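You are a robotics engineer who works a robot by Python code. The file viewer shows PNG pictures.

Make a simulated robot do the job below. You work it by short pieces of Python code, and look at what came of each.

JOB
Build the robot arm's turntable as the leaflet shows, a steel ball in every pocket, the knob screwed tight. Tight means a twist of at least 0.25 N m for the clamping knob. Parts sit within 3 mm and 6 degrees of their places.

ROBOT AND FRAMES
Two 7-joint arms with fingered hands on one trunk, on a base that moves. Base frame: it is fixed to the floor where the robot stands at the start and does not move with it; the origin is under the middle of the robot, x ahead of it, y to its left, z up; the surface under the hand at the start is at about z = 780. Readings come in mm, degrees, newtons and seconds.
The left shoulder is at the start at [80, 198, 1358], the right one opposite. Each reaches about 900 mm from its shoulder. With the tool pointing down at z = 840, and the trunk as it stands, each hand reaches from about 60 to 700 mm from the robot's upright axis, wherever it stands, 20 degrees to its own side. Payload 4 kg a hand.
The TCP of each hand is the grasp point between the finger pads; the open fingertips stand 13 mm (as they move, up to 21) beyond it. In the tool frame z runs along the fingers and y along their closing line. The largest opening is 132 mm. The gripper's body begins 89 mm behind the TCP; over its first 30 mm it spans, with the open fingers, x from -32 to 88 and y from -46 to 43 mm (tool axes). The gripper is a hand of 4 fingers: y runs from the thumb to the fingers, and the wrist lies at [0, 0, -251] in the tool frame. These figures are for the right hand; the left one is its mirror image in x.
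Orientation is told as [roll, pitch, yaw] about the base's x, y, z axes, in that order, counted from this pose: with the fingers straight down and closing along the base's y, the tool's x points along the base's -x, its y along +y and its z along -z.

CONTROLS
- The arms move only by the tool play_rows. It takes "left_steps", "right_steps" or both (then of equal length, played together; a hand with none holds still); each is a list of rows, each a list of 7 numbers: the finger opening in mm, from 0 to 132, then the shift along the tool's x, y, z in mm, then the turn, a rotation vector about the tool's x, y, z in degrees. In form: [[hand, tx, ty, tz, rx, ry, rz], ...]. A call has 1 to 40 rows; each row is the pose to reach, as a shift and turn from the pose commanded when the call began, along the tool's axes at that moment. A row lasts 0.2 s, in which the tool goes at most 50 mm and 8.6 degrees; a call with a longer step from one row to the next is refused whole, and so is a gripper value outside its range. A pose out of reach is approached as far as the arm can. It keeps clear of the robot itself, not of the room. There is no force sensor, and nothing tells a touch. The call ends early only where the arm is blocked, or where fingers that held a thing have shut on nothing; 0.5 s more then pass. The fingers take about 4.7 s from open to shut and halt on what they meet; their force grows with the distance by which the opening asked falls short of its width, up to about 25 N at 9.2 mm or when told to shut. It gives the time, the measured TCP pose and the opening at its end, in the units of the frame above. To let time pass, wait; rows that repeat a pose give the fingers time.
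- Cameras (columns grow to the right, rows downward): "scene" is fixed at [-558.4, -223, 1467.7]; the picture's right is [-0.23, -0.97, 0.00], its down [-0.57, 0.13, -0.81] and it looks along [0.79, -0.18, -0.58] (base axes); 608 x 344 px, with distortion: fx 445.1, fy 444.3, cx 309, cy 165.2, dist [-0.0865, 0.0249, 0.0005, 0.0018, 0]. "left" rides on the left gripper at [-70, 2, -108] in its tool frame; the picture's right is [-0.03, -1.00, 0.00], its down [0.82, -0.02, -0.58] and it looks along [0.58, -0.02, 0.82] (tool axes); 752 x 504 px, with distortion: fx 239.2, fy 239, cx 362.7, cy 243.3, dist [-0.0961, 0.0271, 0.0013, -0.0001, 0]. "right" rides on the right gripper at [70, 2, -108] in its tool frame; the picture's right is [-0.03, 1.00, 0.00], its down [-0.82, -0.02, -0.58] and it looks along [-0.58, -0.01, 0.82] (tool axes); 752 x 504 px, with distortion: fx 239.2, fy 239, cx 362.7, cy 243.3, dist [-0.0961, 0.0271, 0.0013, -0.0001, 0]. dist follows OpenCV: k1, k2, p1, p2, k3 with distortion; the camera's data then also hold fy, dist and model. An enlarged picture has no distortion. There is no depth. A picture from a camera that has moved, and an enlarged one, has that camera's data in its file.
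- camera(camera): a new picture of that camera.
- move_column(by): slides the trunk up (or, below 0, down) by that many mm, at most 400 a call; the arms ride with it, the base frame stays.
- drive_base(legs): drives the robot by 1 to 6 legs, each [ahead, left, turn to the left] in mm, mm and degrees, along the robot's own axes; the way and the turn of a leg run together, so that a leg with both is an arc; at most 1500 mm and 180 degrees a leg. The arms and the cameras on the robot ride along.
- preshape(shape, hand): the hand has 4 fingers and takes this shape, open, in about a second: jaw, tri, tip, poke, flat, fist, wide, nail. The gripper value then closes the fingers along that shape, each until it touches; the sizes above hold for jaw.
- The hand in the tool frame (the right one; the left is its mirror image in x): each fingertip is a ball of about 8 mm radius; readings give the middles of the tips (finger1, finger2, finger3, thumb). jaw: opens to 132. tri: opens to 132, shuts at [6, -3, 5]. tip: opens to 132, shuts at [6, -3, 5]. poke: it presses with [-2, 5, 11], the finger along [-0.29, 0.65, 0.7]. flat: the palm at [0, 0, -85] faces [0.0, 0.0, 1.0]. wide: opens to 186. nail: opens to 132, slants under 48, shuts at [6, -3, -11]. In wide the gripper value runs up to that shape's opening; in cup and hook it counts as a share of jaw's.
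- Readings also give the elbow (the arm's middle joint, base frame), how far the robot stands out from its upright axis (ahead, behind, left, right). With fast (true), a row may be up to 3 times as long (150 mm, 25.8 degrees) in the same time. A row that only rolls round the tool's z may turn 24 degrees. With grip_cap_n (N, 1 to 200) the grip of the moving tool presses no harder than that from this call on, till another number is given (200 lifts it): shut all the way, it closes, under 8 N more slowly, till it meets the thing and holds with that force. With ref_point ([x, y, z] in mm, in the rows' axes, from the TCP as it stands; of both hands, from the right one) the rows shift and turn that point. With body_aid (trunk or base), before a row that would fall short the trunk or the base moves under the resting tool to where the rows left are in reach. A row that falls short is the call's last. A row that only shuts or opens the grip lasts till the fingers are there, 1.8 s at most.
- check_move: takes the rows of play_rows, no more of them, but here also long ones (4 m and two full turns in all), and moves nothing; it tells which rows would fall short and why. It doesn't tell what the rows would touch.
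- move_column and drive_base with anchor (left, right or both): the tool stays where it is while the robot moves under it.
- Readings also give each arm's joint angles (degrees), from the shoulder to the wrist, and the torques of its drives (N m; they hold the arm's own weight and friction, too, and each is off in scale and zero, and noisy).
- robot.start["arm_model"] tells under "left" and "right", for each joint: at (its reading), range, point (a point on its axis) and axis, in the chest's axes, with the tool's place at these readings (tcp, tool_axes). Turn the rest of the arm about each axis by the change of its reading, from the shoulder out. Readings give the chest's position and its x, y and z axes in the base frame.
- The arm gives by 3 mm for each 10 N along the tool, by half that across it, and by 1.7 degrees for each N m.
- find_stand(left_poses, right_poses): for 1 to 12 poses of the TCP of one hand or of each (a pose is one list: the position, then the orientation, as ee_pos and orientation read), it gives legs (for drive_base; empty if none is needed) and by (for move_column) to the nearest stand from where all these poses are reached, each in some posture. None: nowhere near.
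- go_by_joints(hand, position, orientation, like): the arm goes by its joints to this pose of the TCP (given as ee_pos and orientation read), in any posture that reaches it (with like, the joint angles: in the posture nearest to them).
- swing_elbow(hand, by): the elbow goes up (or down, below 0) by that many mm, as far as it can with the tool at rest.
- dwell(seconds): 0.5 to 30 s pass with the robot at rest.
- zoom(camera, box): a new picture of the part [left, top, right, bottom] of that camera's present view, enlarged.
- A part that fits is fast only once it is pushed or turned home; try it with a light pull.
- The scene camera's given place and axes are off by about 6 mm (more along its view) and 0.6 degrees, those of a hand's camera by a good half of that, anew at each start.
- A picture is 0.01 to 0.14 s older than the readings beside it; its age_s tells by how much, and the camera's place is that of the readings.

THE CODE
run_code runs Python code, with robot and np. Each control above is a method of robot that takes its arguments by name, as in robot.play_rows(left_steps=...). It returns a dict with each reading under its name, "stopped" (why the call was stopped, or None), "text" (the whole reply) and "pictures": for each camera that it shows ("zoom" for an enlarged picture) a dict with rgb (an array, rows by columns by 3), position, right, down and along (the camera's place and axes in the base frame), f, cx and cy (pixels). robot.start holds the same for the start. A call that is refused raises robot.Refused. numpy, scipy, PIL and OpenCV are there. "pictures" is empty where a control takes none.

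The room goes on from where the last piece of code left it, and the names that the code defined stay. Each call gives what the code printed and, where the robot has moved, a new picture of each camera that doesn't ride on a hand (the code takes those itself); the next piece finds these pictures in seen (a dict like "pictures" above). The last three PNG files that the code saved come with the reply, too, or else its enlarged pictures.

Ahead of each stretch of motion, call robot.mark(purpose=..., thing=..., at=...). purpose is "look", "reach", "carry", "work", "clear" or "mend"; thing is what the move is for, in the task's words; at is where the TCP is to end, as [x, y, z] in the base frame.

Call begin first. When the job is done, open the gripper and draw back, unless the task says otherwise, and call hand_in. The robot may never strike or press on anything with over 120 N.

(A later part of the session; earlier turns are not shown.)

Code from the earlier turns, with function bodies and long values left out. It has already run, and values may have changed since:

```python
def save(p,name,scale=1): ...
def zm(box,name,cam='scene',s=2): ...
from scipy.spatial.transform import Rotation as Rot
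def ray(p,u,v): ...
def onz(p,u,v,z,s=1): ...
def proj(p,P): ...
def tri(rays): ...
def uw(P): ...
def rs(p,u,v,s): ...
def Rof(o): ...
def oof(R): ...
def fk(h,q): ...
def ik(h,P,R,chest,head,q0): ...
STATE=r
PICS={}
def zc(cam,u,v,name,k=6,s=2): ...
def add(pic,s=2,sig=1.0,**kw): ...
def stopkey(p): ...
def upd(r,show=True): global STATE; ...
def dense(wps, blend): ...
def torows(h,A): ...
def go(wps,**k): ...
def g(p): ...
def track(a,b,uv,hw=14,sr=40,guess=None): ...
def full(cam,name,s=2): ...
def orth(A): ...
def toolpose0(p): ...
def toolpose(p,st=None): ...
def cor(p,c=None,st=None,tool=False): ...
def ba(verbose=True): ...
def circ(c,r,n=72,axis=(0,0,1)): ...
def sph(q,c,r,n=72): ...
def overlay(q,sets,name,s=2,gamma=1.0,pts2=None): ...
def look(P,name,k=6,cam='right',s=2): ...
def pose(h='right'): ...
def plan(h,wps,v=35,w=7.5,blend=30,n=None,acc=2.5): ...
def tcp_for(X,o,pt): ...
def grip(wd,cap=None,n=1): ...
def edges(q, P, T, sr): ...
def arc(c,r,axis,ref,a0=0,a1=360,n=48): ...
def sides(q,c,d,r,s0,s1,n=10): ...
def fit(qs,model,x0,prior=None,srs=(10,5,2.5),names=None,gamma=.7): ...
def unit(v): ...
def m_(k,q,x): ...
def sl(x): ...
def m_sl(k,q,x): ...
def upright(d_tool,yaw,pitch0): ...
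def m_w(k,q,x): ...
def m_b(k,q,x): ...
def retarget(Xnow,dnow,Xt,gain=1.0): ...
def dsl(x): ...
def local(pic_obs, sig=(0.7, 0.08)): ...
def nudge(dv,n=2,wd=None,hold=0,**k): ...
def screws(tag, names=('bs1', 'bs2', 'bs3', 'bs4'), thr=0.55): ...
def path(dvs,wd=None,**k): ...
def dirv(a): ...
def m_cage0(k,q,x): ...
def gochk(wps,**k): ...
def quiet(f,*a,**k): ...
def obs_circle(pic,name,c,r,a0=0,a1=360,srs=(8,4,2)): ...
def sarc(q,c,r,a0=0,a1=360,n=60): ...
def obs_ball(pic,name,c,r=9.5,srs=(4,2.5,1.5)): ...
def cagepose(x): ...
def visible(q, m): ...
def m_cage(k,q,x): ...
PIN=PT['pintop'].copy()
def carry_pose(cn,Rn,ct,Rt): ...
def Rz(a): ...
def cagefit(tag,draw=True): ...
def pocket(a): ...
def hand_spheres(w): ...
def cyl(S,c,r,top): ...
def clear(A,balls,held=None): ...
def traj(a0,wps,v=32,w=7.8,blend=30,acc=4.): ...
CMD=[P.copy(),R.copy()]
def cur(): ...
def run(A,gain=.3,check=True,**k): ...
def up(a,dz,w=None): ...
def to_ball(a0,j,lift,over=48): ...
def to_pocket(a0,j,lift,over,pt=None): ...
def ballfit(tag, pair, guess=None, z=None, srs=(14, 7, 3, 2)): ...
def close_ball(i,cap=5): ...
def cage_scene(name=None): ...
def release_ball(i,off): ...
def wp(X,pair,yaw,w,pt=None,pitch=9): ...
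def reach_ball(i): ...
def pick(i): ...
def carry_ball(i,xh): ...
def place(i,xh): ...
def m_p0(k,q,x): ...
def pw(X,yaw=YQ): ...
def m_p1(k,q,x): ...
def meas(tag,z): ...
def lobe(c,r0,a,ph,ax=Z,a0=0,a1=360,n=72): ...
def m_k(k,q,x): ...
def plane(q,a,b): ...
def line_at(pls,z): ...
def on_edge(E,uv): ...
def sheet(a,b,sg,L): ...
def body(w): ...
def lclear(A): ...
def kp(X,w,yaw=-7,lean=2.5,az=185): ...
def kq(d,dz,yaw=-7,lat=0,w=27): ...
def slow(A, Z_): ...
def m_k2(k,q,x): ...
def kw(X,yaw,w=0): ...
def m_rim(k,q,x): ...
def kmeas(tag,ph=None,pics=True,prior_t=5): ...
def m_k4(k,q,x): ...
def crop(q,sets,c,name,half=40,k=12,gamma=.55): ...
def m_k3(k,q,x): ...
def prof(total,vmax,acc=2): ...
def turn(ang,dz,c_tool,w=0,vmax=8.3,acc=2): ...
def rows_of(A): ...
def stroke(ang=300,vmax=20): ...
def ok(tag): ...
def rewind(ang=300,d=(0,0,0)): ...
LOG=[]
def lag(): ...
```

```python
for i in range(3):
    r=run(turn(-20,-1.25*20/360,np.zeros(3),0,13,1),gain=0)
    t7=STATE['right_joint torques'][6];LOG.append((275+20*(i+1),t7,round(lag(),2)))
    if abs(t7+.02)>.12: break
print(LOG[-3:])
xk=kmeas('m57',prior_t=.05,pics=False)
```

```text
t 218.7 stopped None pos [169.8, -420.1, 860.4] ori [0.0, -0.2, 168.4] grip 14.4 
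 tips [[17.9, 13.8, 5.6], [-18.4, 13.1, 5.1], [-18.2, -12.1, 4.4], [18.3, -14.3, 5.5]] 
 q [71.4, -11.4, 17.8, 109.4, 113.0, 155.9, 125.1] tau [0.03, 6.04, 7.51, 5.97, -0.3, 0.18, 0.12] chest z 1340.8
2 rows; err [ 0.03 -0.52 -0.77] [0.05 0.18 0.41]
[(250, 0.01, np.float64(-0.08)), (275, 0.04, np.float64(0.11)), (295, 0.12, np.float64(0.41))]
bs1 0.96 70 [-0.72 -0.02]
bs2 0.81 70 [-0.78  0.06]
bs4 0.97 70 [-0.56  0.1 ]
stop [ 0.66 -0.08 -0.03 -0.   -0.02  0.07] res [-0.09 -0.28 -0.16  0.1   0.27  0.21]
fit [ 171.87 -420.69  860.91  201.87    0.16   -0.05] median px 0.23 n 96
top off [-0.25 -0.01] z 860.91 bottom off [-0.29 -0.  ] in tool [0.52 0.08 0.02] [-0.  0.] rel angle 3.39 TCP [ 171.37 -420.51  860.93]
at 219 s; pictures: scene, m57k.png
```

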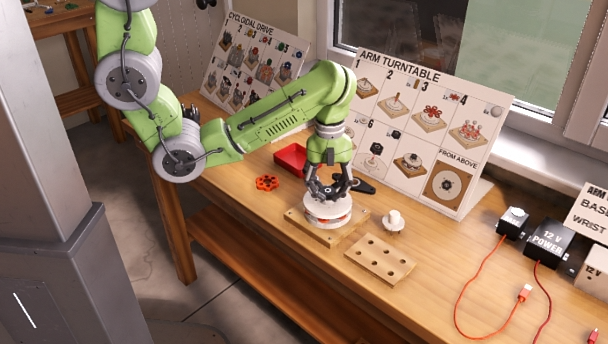

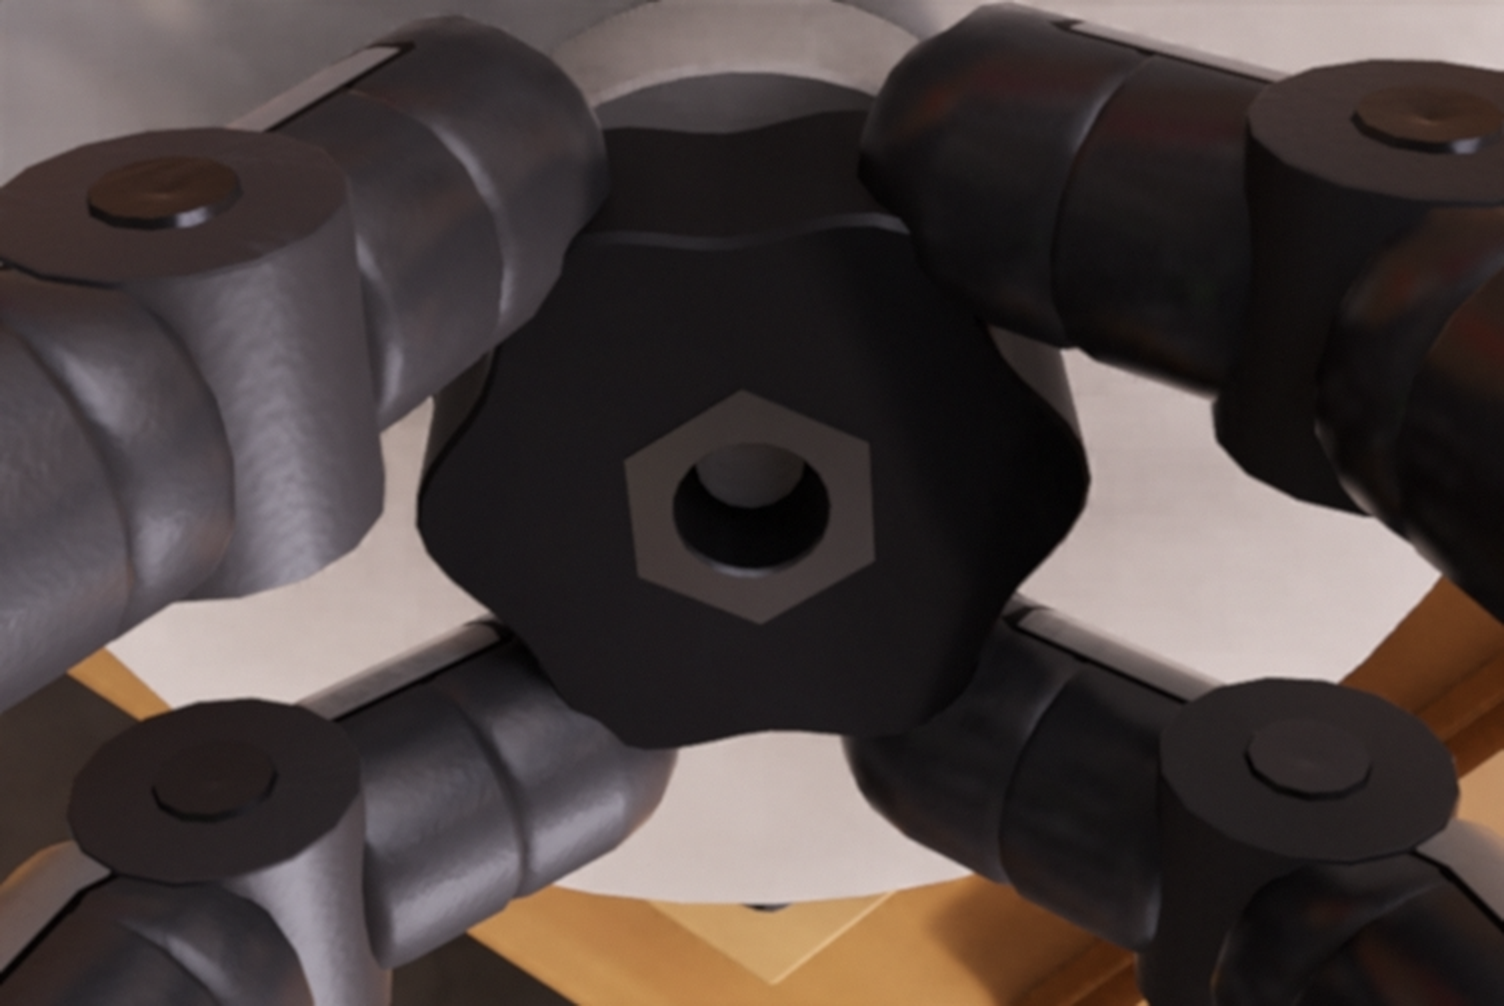

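```python
print([k for k in robot.camera(camera='right').keys()])
r=run(turn(-7,0,np.zeros(3),0,3.5,1),gain=0,grip_cap_n=20)
xk=kmeas('m58',ph=198,prior_t=.05)
```

```text
['stopped', 'text', 'taken', 'pictures']
t 219.6 stopped None pos [169.9, -418.8, 860.2] ori [-0.1, 0.1, 161.3] grip 13.1 
 tips [[18.0, 13.3, 3.5], [-17.4, 9.1, 3.9], [-17.9, -10.3, 4.8], [18.3, -14.3, 5.5]] 
 q [71.6, -10.7, 16.3, 110.3, 112.8, 156.4, 131.6] tau [0.4, 7.44, 7.64, 6.57, -0.33, -0.17, 0.2] chest z 1339.3
2 rows; err [-0.27  0.23 -1.34] [ 0.05 -0.08  0.34]
bs1 0.96 70 [-1.07 -0.39]
bs2 0.81 70 [-1.07 -0.39]
bs4 0.97 70 [-0.74 -0.52]
stop [ 0.94  0.25  0.15  0.08 -0.05  0.05] res [ 0.11 -0.63 -0.56  0.14  0.42  0.62]
fit [ 171.86 -420.71  860.83  199.64   -0.12   -0.14] median px 0.24 n 91
top off [-0.26 -0.03] z 860.83 bottom off [-0.23 -0.  ] in tool [ 0.89  1.05 -0.29] [0.01 0.  ] rel angle 8.25 TCP [ 171.35 -419.43  860.54]
at 220 s; pictures: scene, m58k.png, o1.png
```

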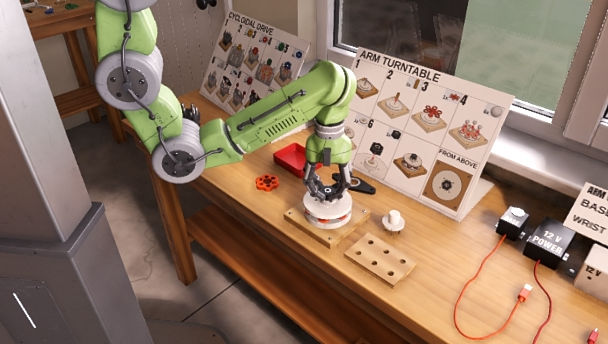

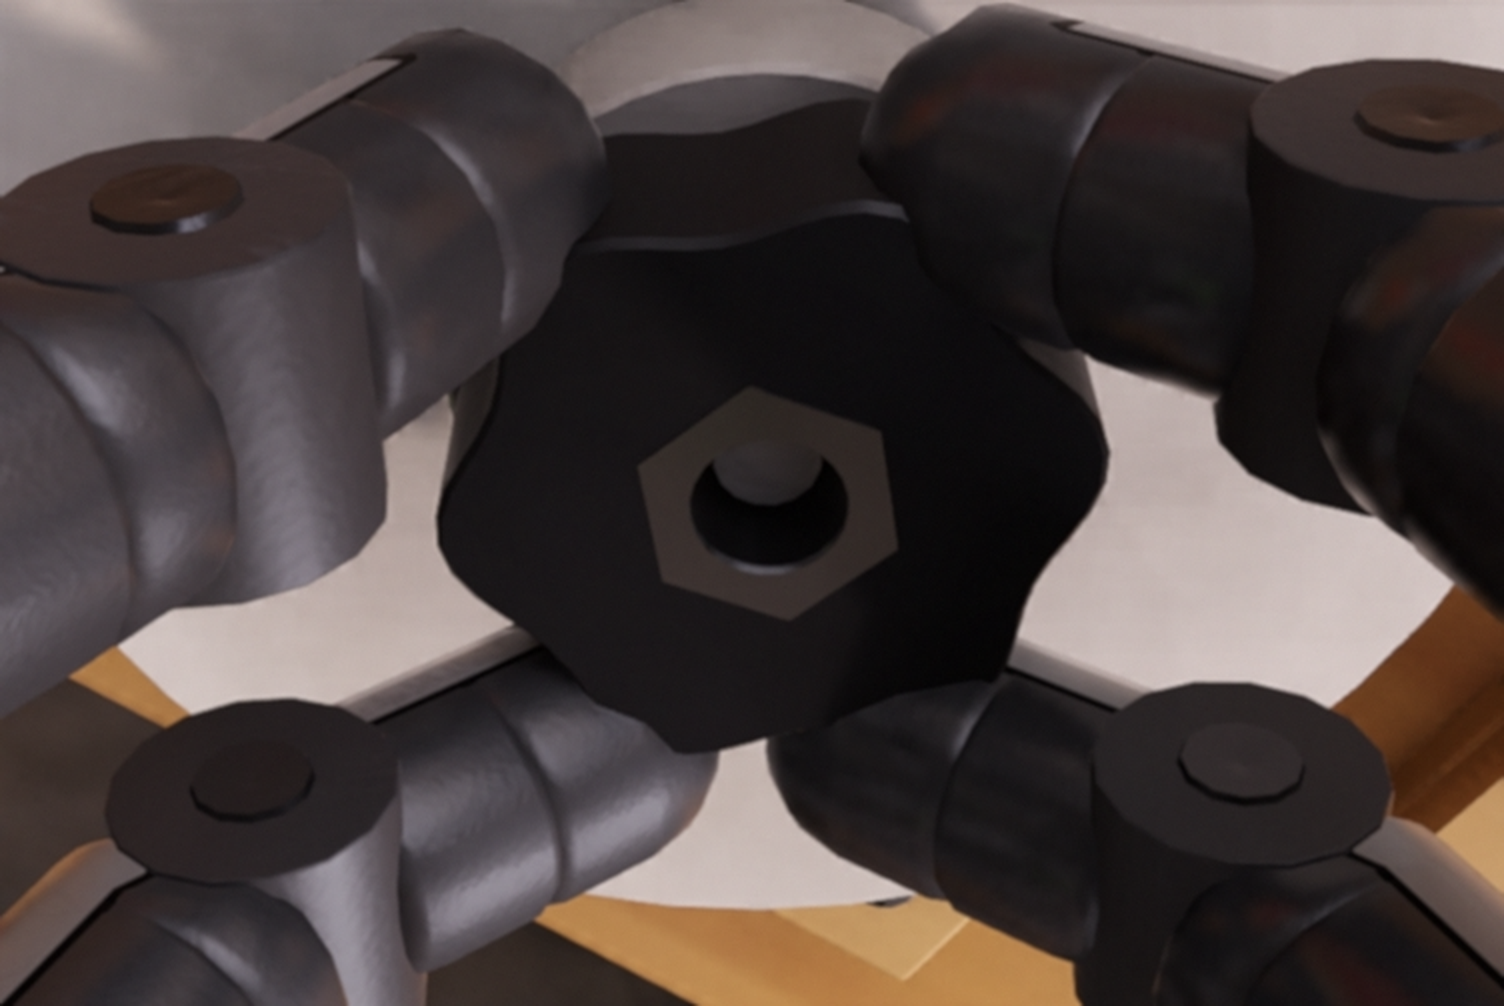

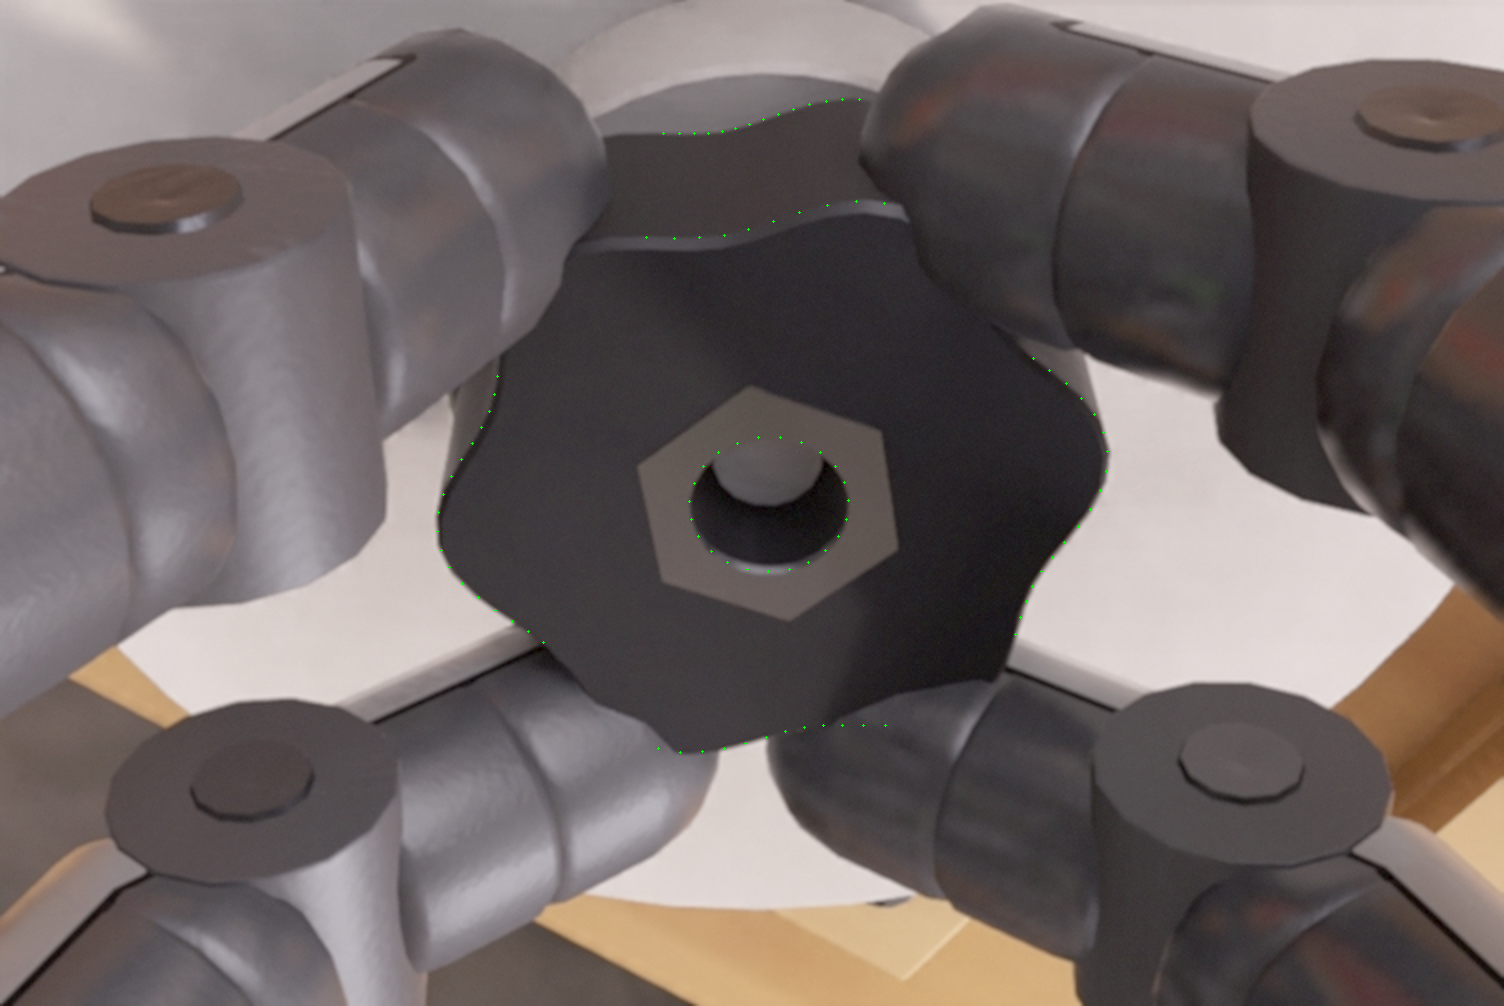

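```python
r=run(turn(-8,0,np.zeros(3),0,4,1),gain=0)
xk=kmeas('m59',ph=197.5,prior_t=.05)
```

```text
t 220.9 stopped None pos [170.2, -418.7, 860.3] ori [-0.1, 0.3, 153.4] grip 13.2 
 tips [[18.0, 13.3, 3.5], [-17.4, 9.1, 3.9], [-17.9, -10.3, 4.8], [18.3, -14.3, 5.5]] 
 q [71.6, -10.0, 14.5, 111.7, 112.8, 156.6, 139.4] tau [0.36, 8.72, 8.86, 7.56, -0.51, -0.32, 0.23] chest z 1339.3
2 rows; err [-0.21  0.05 -1.16] [-0.19 -0.24  0.48]
bs1 0.96 70 [-1.18 -0.58]
bs2 0.82 70 [-1.12 -0.67]
stop [ 1.16  0.63  0.01  0.01 -0.02 -0.04] res [ 0.   -0.1  -0.08  0.08]
fit [ 171.9  -420.6   860.85  193.     -0.25    0.17] median px 0.26 n 91
top off [-0.22  0.08] z 860.85 bottom off [-0.16  0.04] in tool [ 0.86  1.1  -0.26] [0.01 0.  ] rel angle 9.55 TCP [ 171.63 -419.23  860.58]
at 221 s; pictures: scene, m59k.png, o1.png
```

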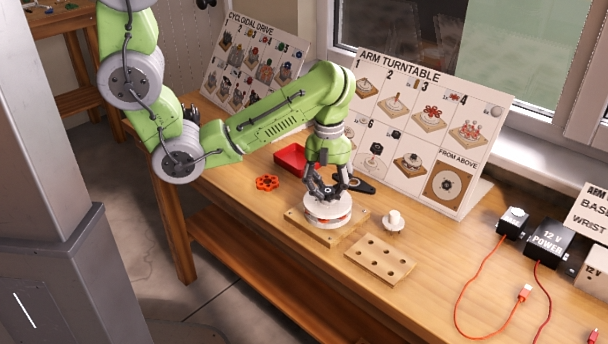

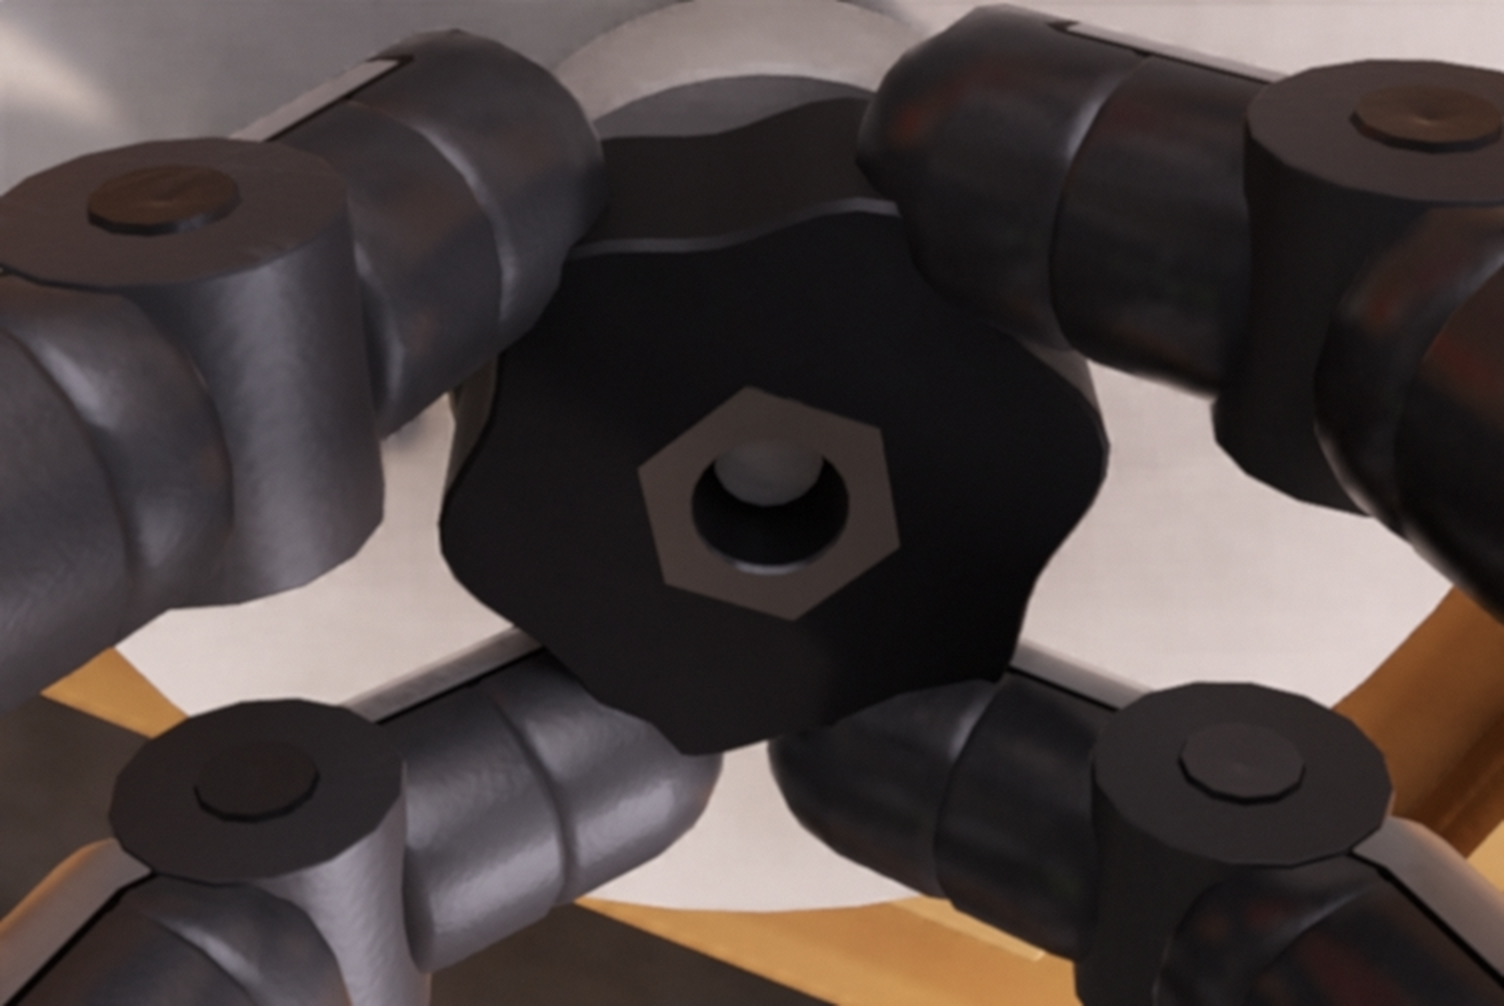

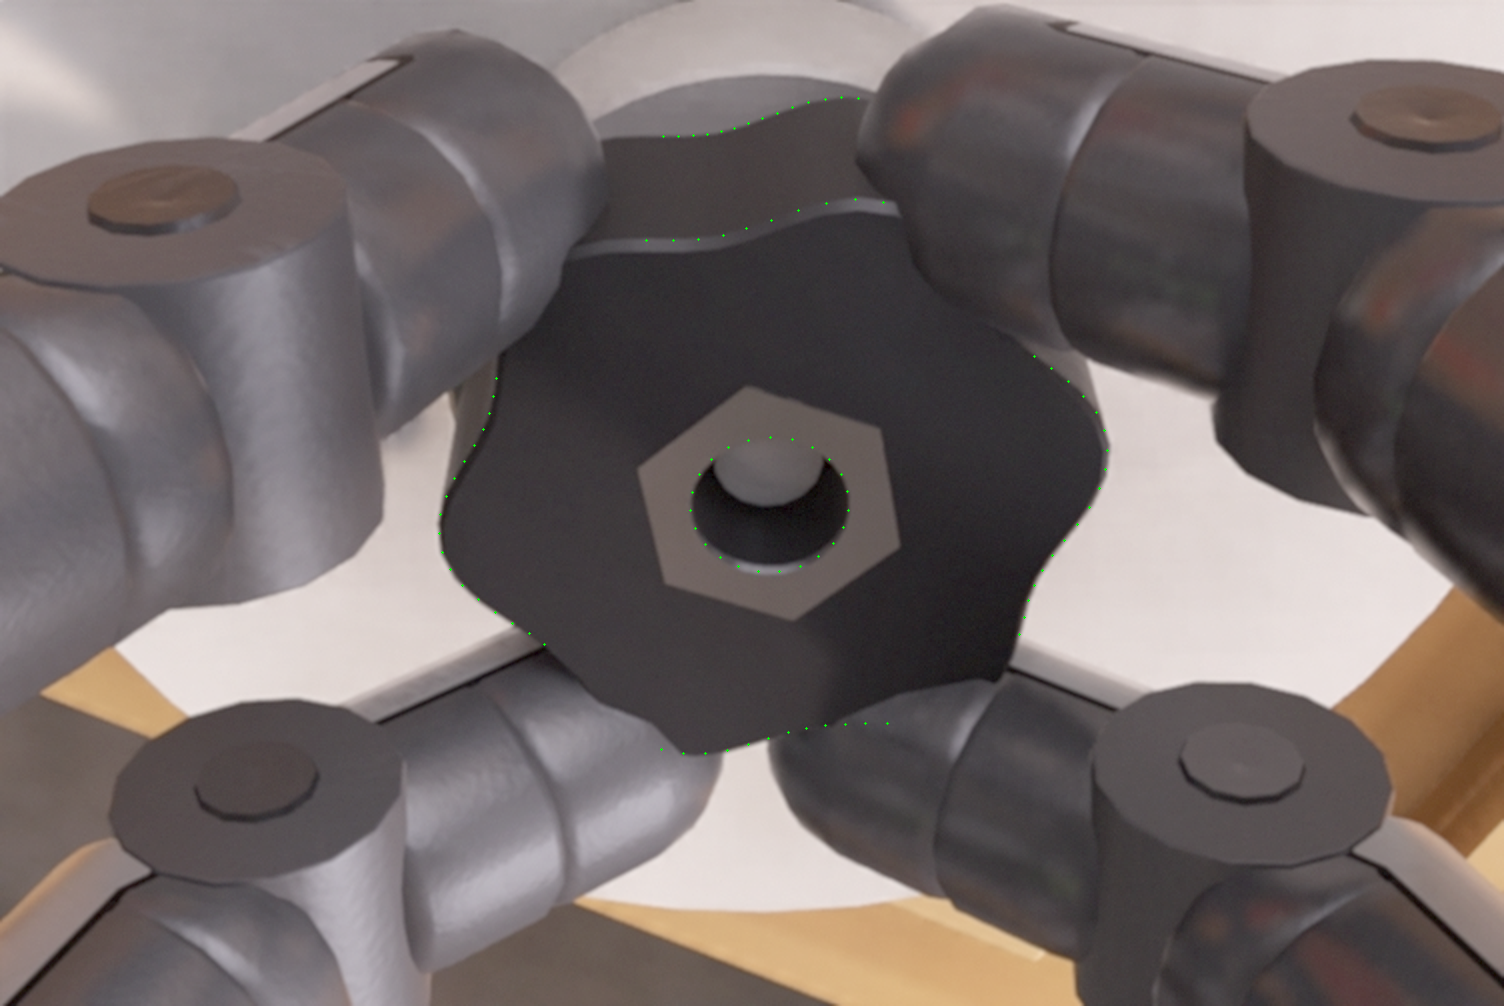

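```python
r=run(turn(-18,-.5,np.zeros(3),0,5,1.5),gain=0)
xk=kmeas('m60',ph=179,prior_t=.05)
```

```text
t 222.4 stopped None pos [170.9, -420.5, 860.1] ori [0.0, 0.1, 135.7] grip 11.2 
 tips [[18.0, 9.6, 4.1], [-18.3, 7.9, 2.8], [-17.9, -10.3, 4.8], [19.7, -9.1, 2.8]] 
 q [71.5, -8.1, 11.2, 113.4, 111.6, 157.7, 156.1] tau [0.58, 7.28, 7.92, 6.64, -0.79, 0.0, 0.27] chest z 1340.2
5 rows; err [ 0.2  -0.69 -1.2 ] [-0.08 -0.01  0.72]
bs1 0.97 70 [-0.61  0.18]
bs2 0.84 70 [-0.78  0.06]
stop [ 0.66 -0.13 -0.28  0.   -0.01 -0.  ] res [ 0.01 -0.02 -0.03 -0.01]
fit [ 171.84 -420.53  860.67  183.62   -0.02    0.08] median px 0.3 n 79
top off [-0.28  0.15] z 860.67 bottom off [-0.27  0.13] in tool [ 0.08 -0.35 -0.92] [-0.  0.] rel angle 17.89 TCP [ 171.54 -420.72  859.75]
at 222 s; pictures: scene, m60k.png, o1.png
```

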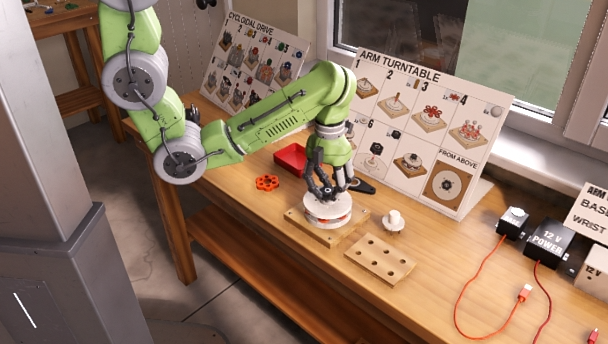

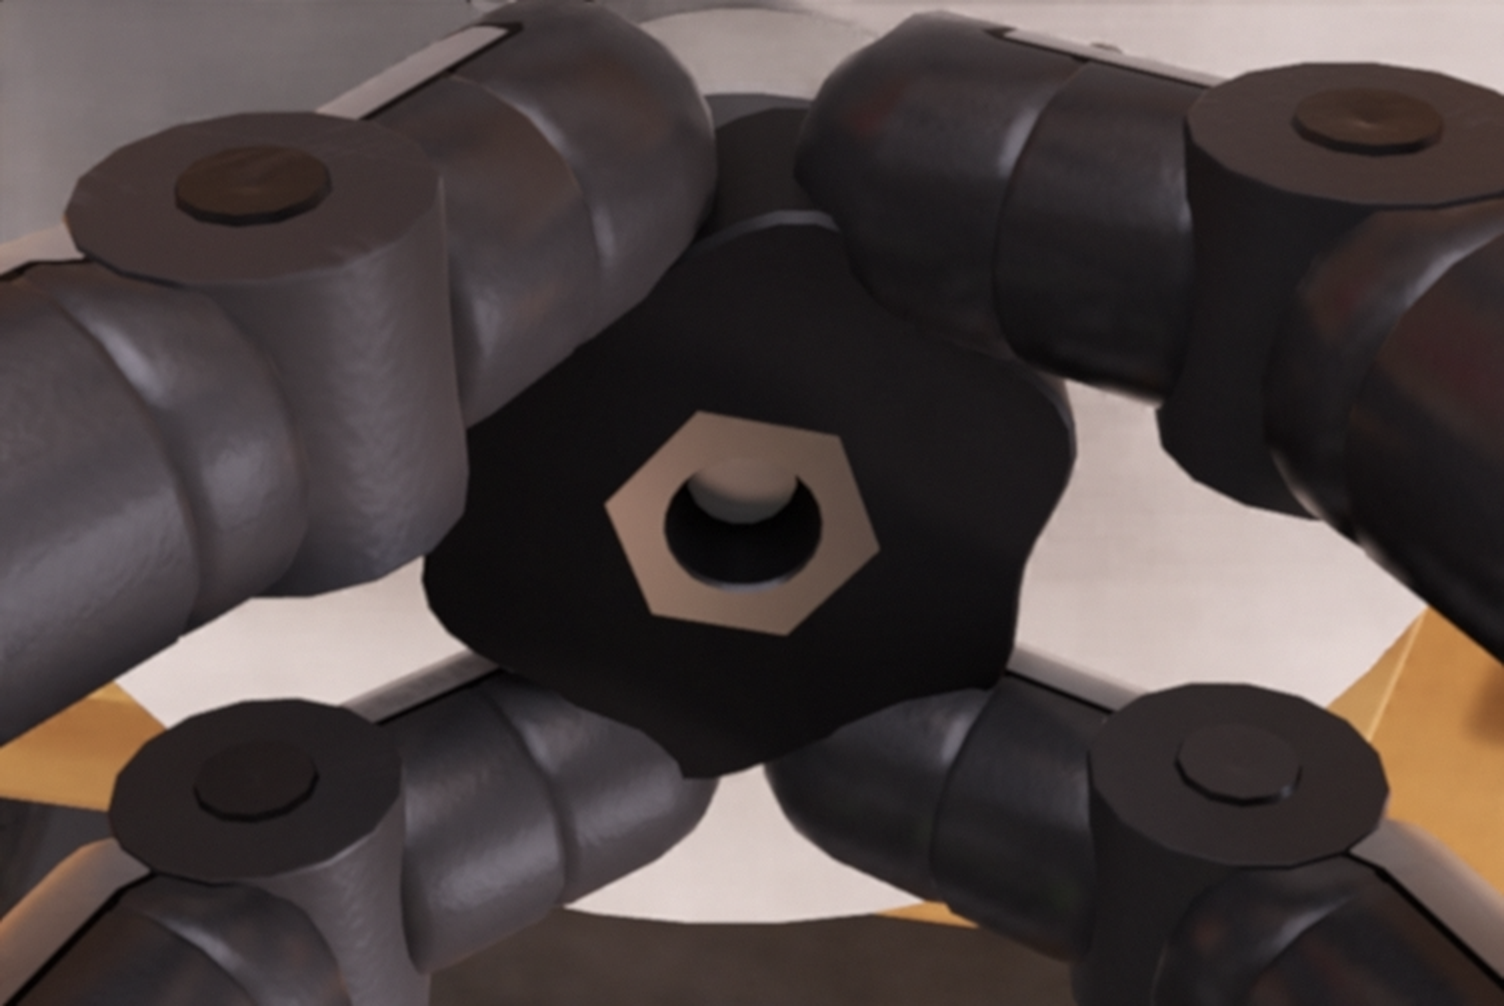

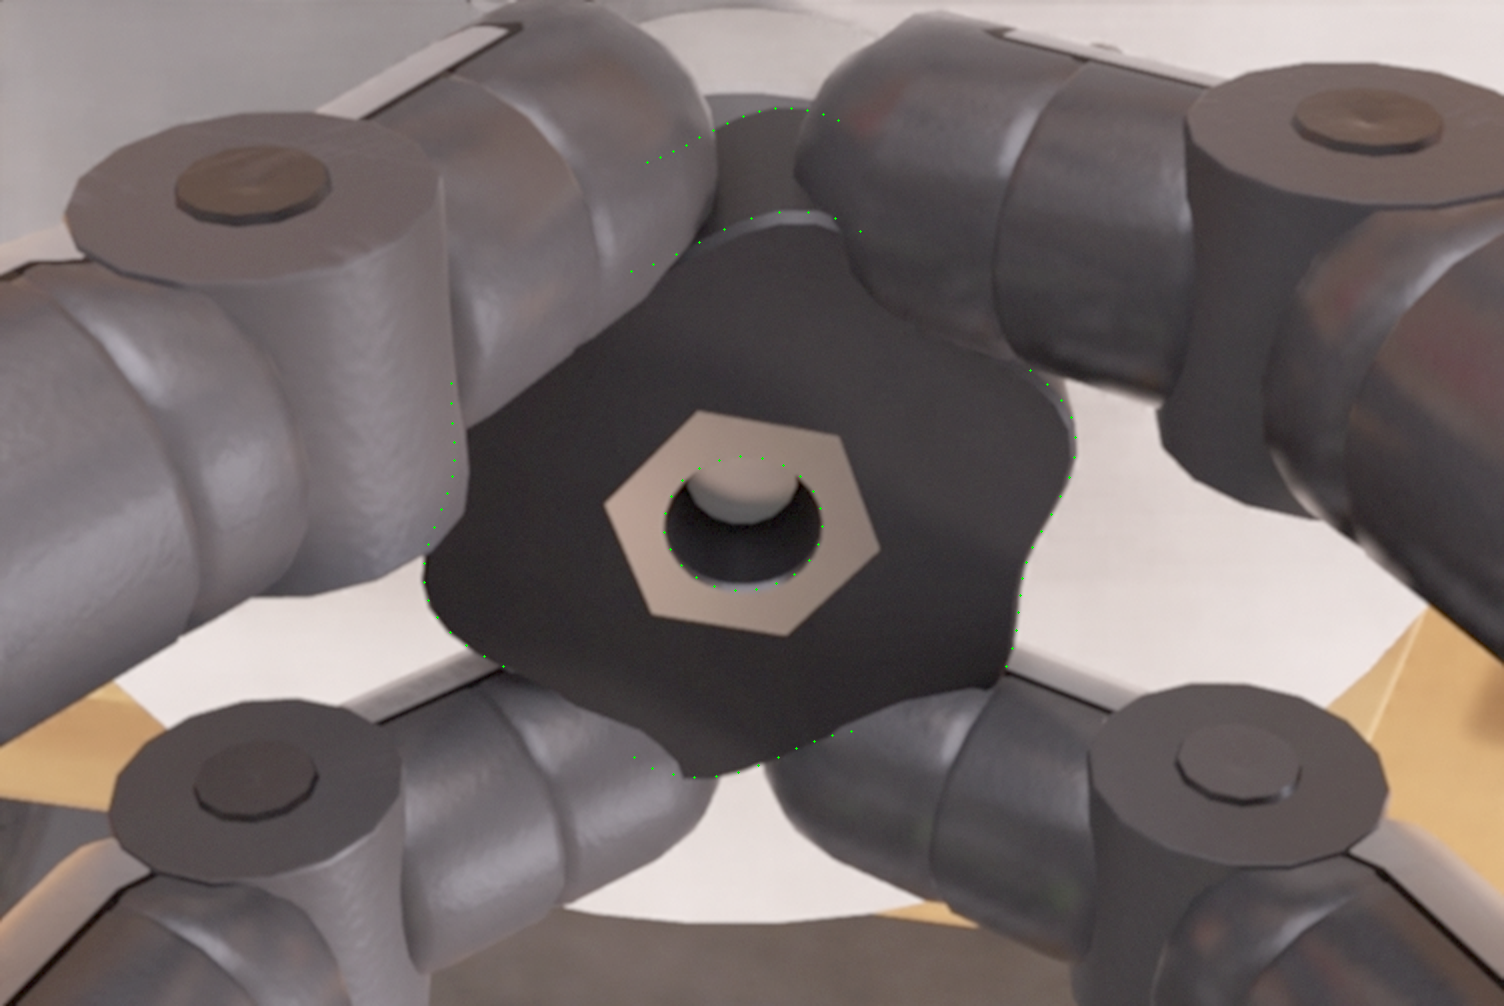

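```python
r=run(turn(-12,-.2,np.zeros(3),0,4,1.5),gain=0)
xk=kmeas('m61',ph=175,prior_t=.05);look(PIN,'s61',6,'scene')
```

```text
t 224.1 stopped None pos [171.0, -420.5, 859.8] ori [0.5, 0.0, 123.9] grip 10.6 
 tips [[17.5, 9.9, 3.0], [-18.3, 7.9, 2.8], [-17.9, -9.2, 3.0], [19.7, -9.1, 2.8]] 
 q [71.2, -6.9, 8.7, 114.8, 111.0, 158.0, 167.9] tau [-0.16, 6.6, 7.33, 7.43, -0.31, 0.35, 0.48] chest z 1340.3
4 rows; err [ 0.34 -0.94 -0.76] [-0.24  0.41  0.89]
bs1 0.97 70 [-0.42  0.07]
bs2 0.86 70 [-1.05 -0.25]
bs3 0.92 70 [-1.14  0.06]
bs4 0.93 70 [-0.53  0.24]
stop [ 0.68  0.01 -0.72  0.13  0.04  0.03] res [ 0.4  -0.37 -0.33 -0.53 -0.8   0.43  0.66  0.69]
fit [ 172.15 -420.63  860.87  175.33    0.44    0.12] median px 0.33 n 80
top off [0.04 0.05] z 860.87 bottom off [-0.07  0.02] in tool [ 0.07 -0.48 -1.32] [-0.    0.01] rel angle 21.4 TCP [ 171.71 -420.84  859.55]
at 224 s; pictures: scene, m61k.png, o1.png, s61.png
```

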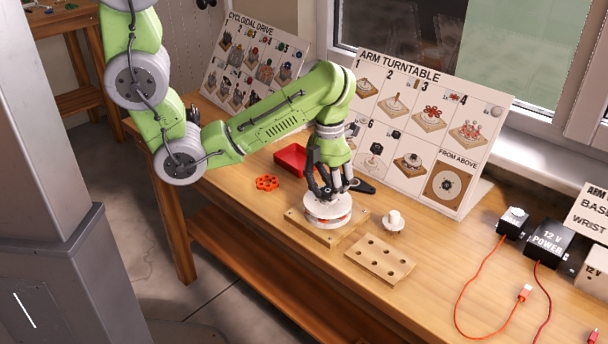

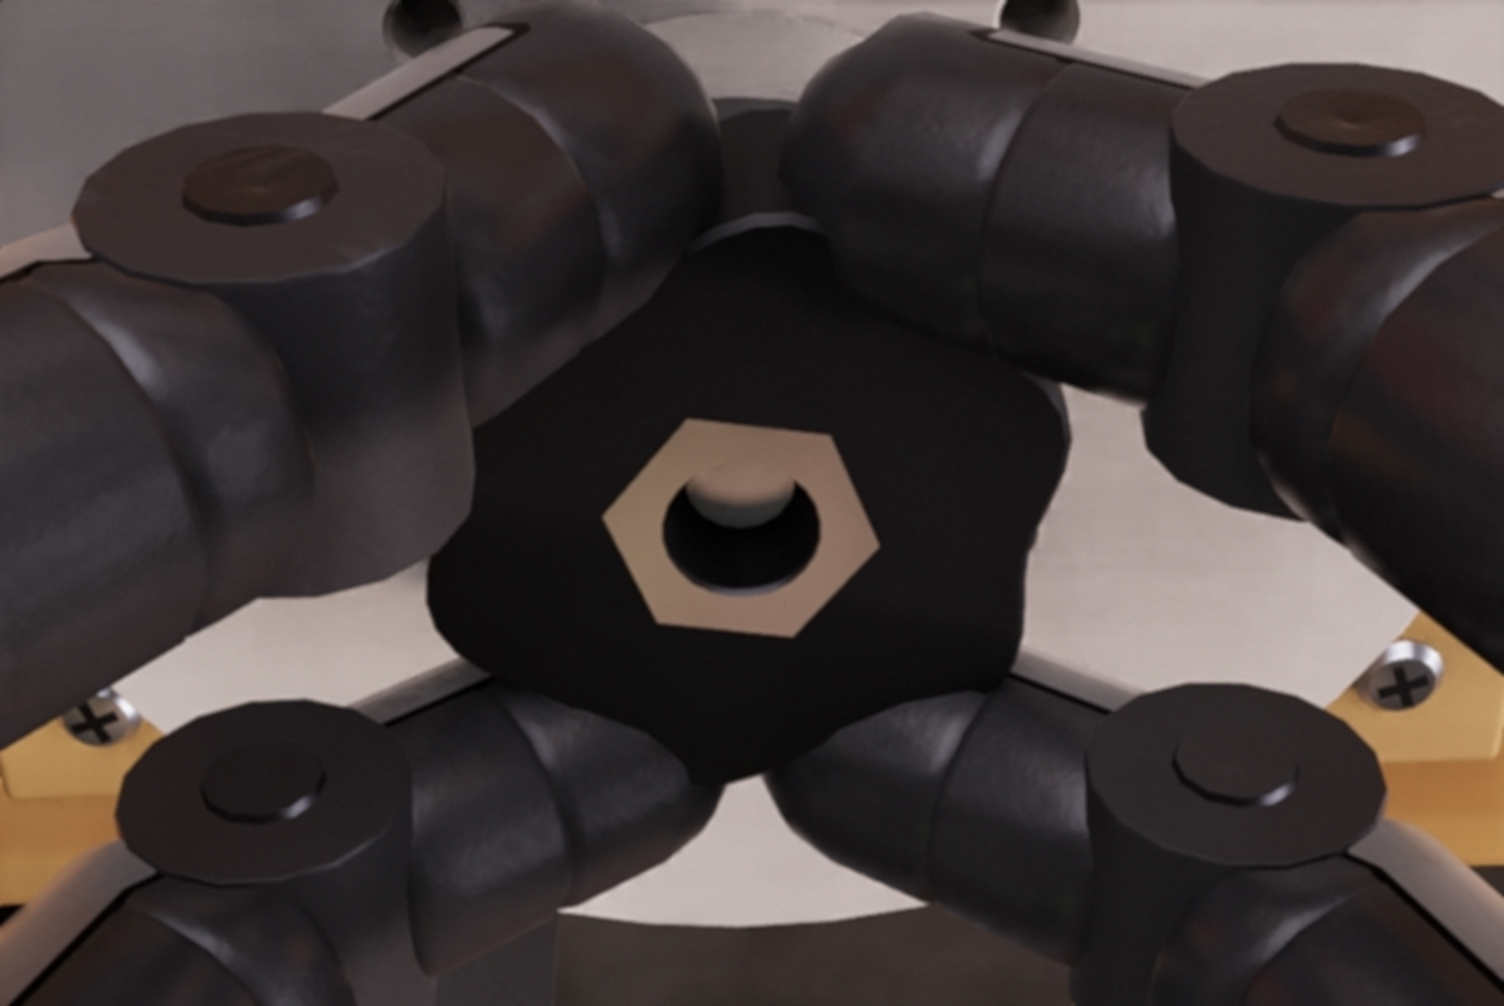

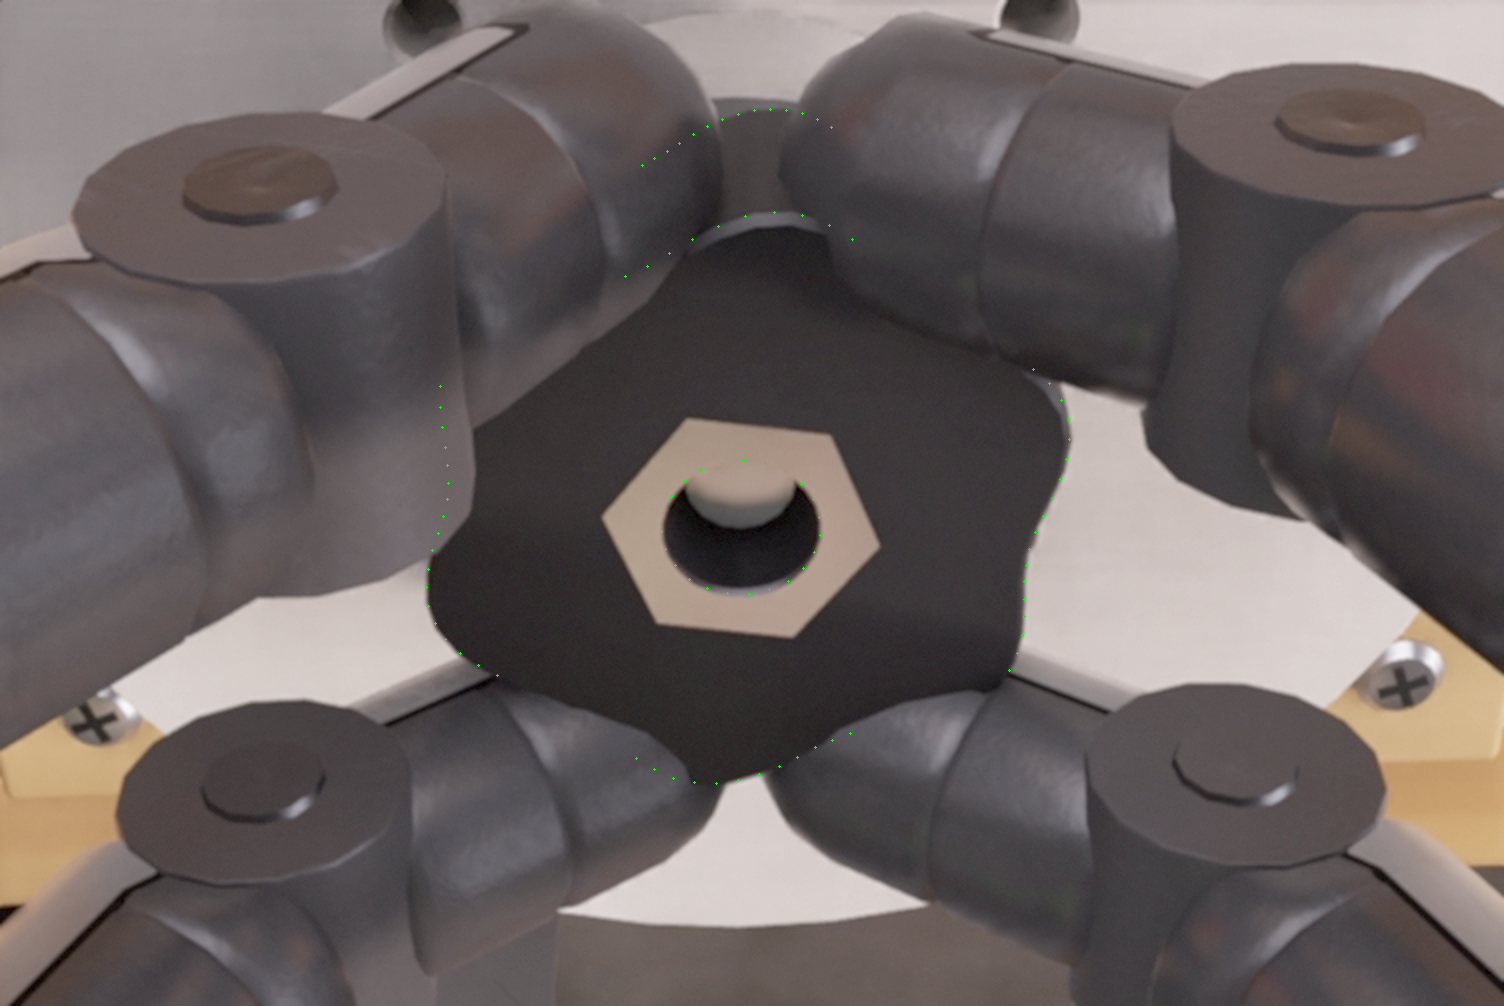

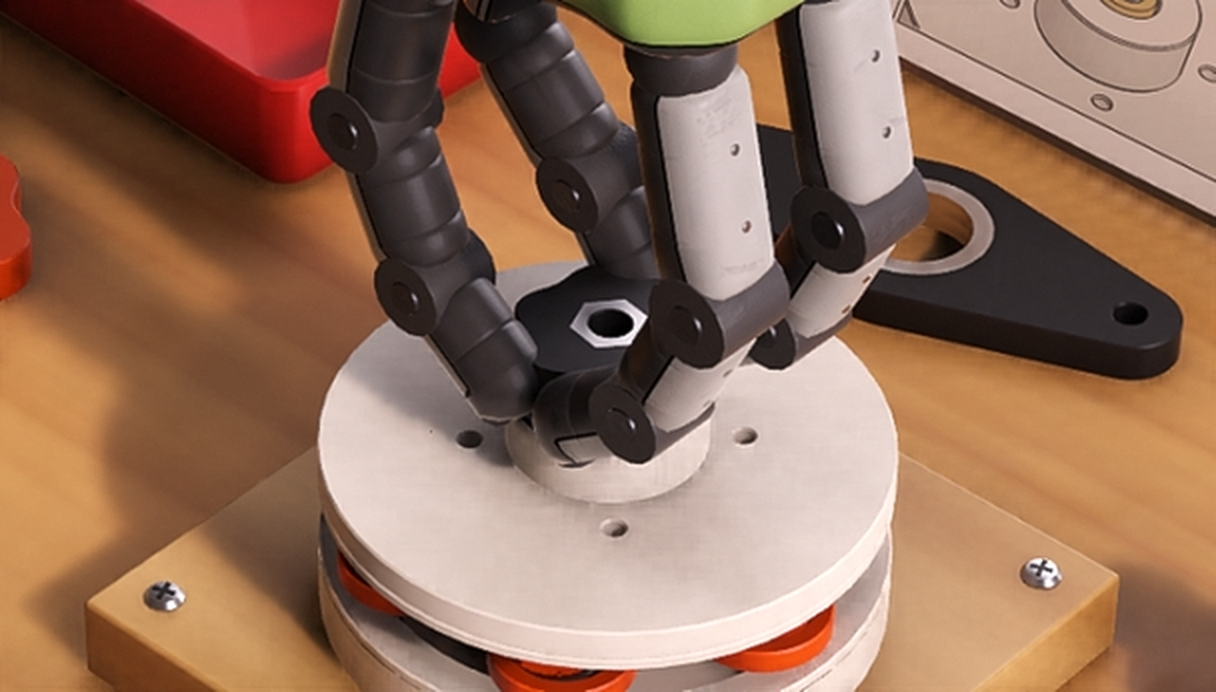

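```python
a=cur();a[6]=40
wps=[up(a,45,56),np.r_[215,-385,1000,0,0,a[5]+62,110]]
A=traj(a,wps,v=24,blend=25,acc=4);print(A.round(0));print(robot.check_move(right_steps=rows_of(A))['text'])
robot.mark(purpose='clear',thing='knob',at=[float(v) for v in A[-1,:3]])
grip(40)
xk=kmeas('m62',ph=175,prior_t=.05)
assert STATE['right_grip_width']>34
r=run(A)
full('right','r63');look(PIN-[0,0,25],'s63',6,'scene')
```

```text
[[ 171. -420.  865.    0.    0.  123.   41.]
 [ 171. -420.  880.    0.    0.  123.   47.]
 [ 173. -418.  902.    0.    0.  126.   55.]
 [ 178. -414.  920.    0.    0.  133.   64.]
 [ 183. -410.  932.    0.    0.  140.   71.]
 [ 188. -406.  943.    0.    0.  147.   77.]
 [ 193. -402.  954.    0.    0.  155.   84.]
 [ 199. -398.  965.    0.    0.  162.   90.]
 [ 204. -394.  977.    0.    0.  170.   97.]
 [ 209. -390.  987.    0.    0.  177.  103.]
 [ 213. -387.  995.    0.    0.  182.  107.]
 [ 215. -385.  999.    0.    0.  185.  110.]
 [ 215. -385. 1000.    0.    0.  185.  110.]]
every row is in reach
right fingertips at the last pose, as now bent (base frame): [[234.0, -393.0, 996.0], [198.0, -394.0, 996.0], [196.0, -377.0, 996.0], [234.0, -374.0, 996.0]]
t 226.1 stopped None pos [169.9, -418.8, 859.1] ori [0.5, 0.0, 122.9] grip 40.2 
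 tips [[18.3, 28.6, 5.6], [-18.5, 28.3, 4.6], [-18.5, -27.9, 4.8], [18.0, -28.2, 5.0]] 
 q [71.2, -6.7, 8.2, 115.1, 111.3, 157.6, 169.2] tau [-0.43, 7.12, 6.41, 6.03, -0.17, -0.21, 0.02] chest z 1340.5
bs1 0.97 70 [-1.01  0.39]
bs2 0.87 70 [-1.34  0.16]
stop [ 1.14 -0.26 -0.56  0.   -0.01 -0.  ] res [ 0.02 -0.05 -0.07 -0.01]
fit [ 172.13 -420.53  860.95  176.63    0.39    0.25] median px 0.23 n 91
top off [0.01 0.15] z 860.95 bottom off [-0.08  0.09] in tool [ 1.19  0.15 -2.15] [-0.    0.01] rel angle 23.66 TCP [ 171.59 -419.46  858.8 ]
t 229.6 stopped None pos [216.1, -383.0, 1000.0] ori [0.3, 0.1, -175.2] grip 110.4 
 tips [[17.2, 62.1, 5.4], [-17.2, 62.9, 6.1], [-18.0, -62.7, 6.0], [18.0, -63.4, 5.9]] 
 q [62.2, -56.3, 94.7, 80.0, 105.6, 164.2, 110.3] tau [-0.16, 3.7, 10.0, 5.61, -0.22, -0.15, -0.04] chest z 1340.5
13 rows; err [ 1.28  0.77 -0.28] [-0.33 -0.1  -0.2 ]
at 230 s; pictures: scene, o1.png, r63.png, s63.png
```

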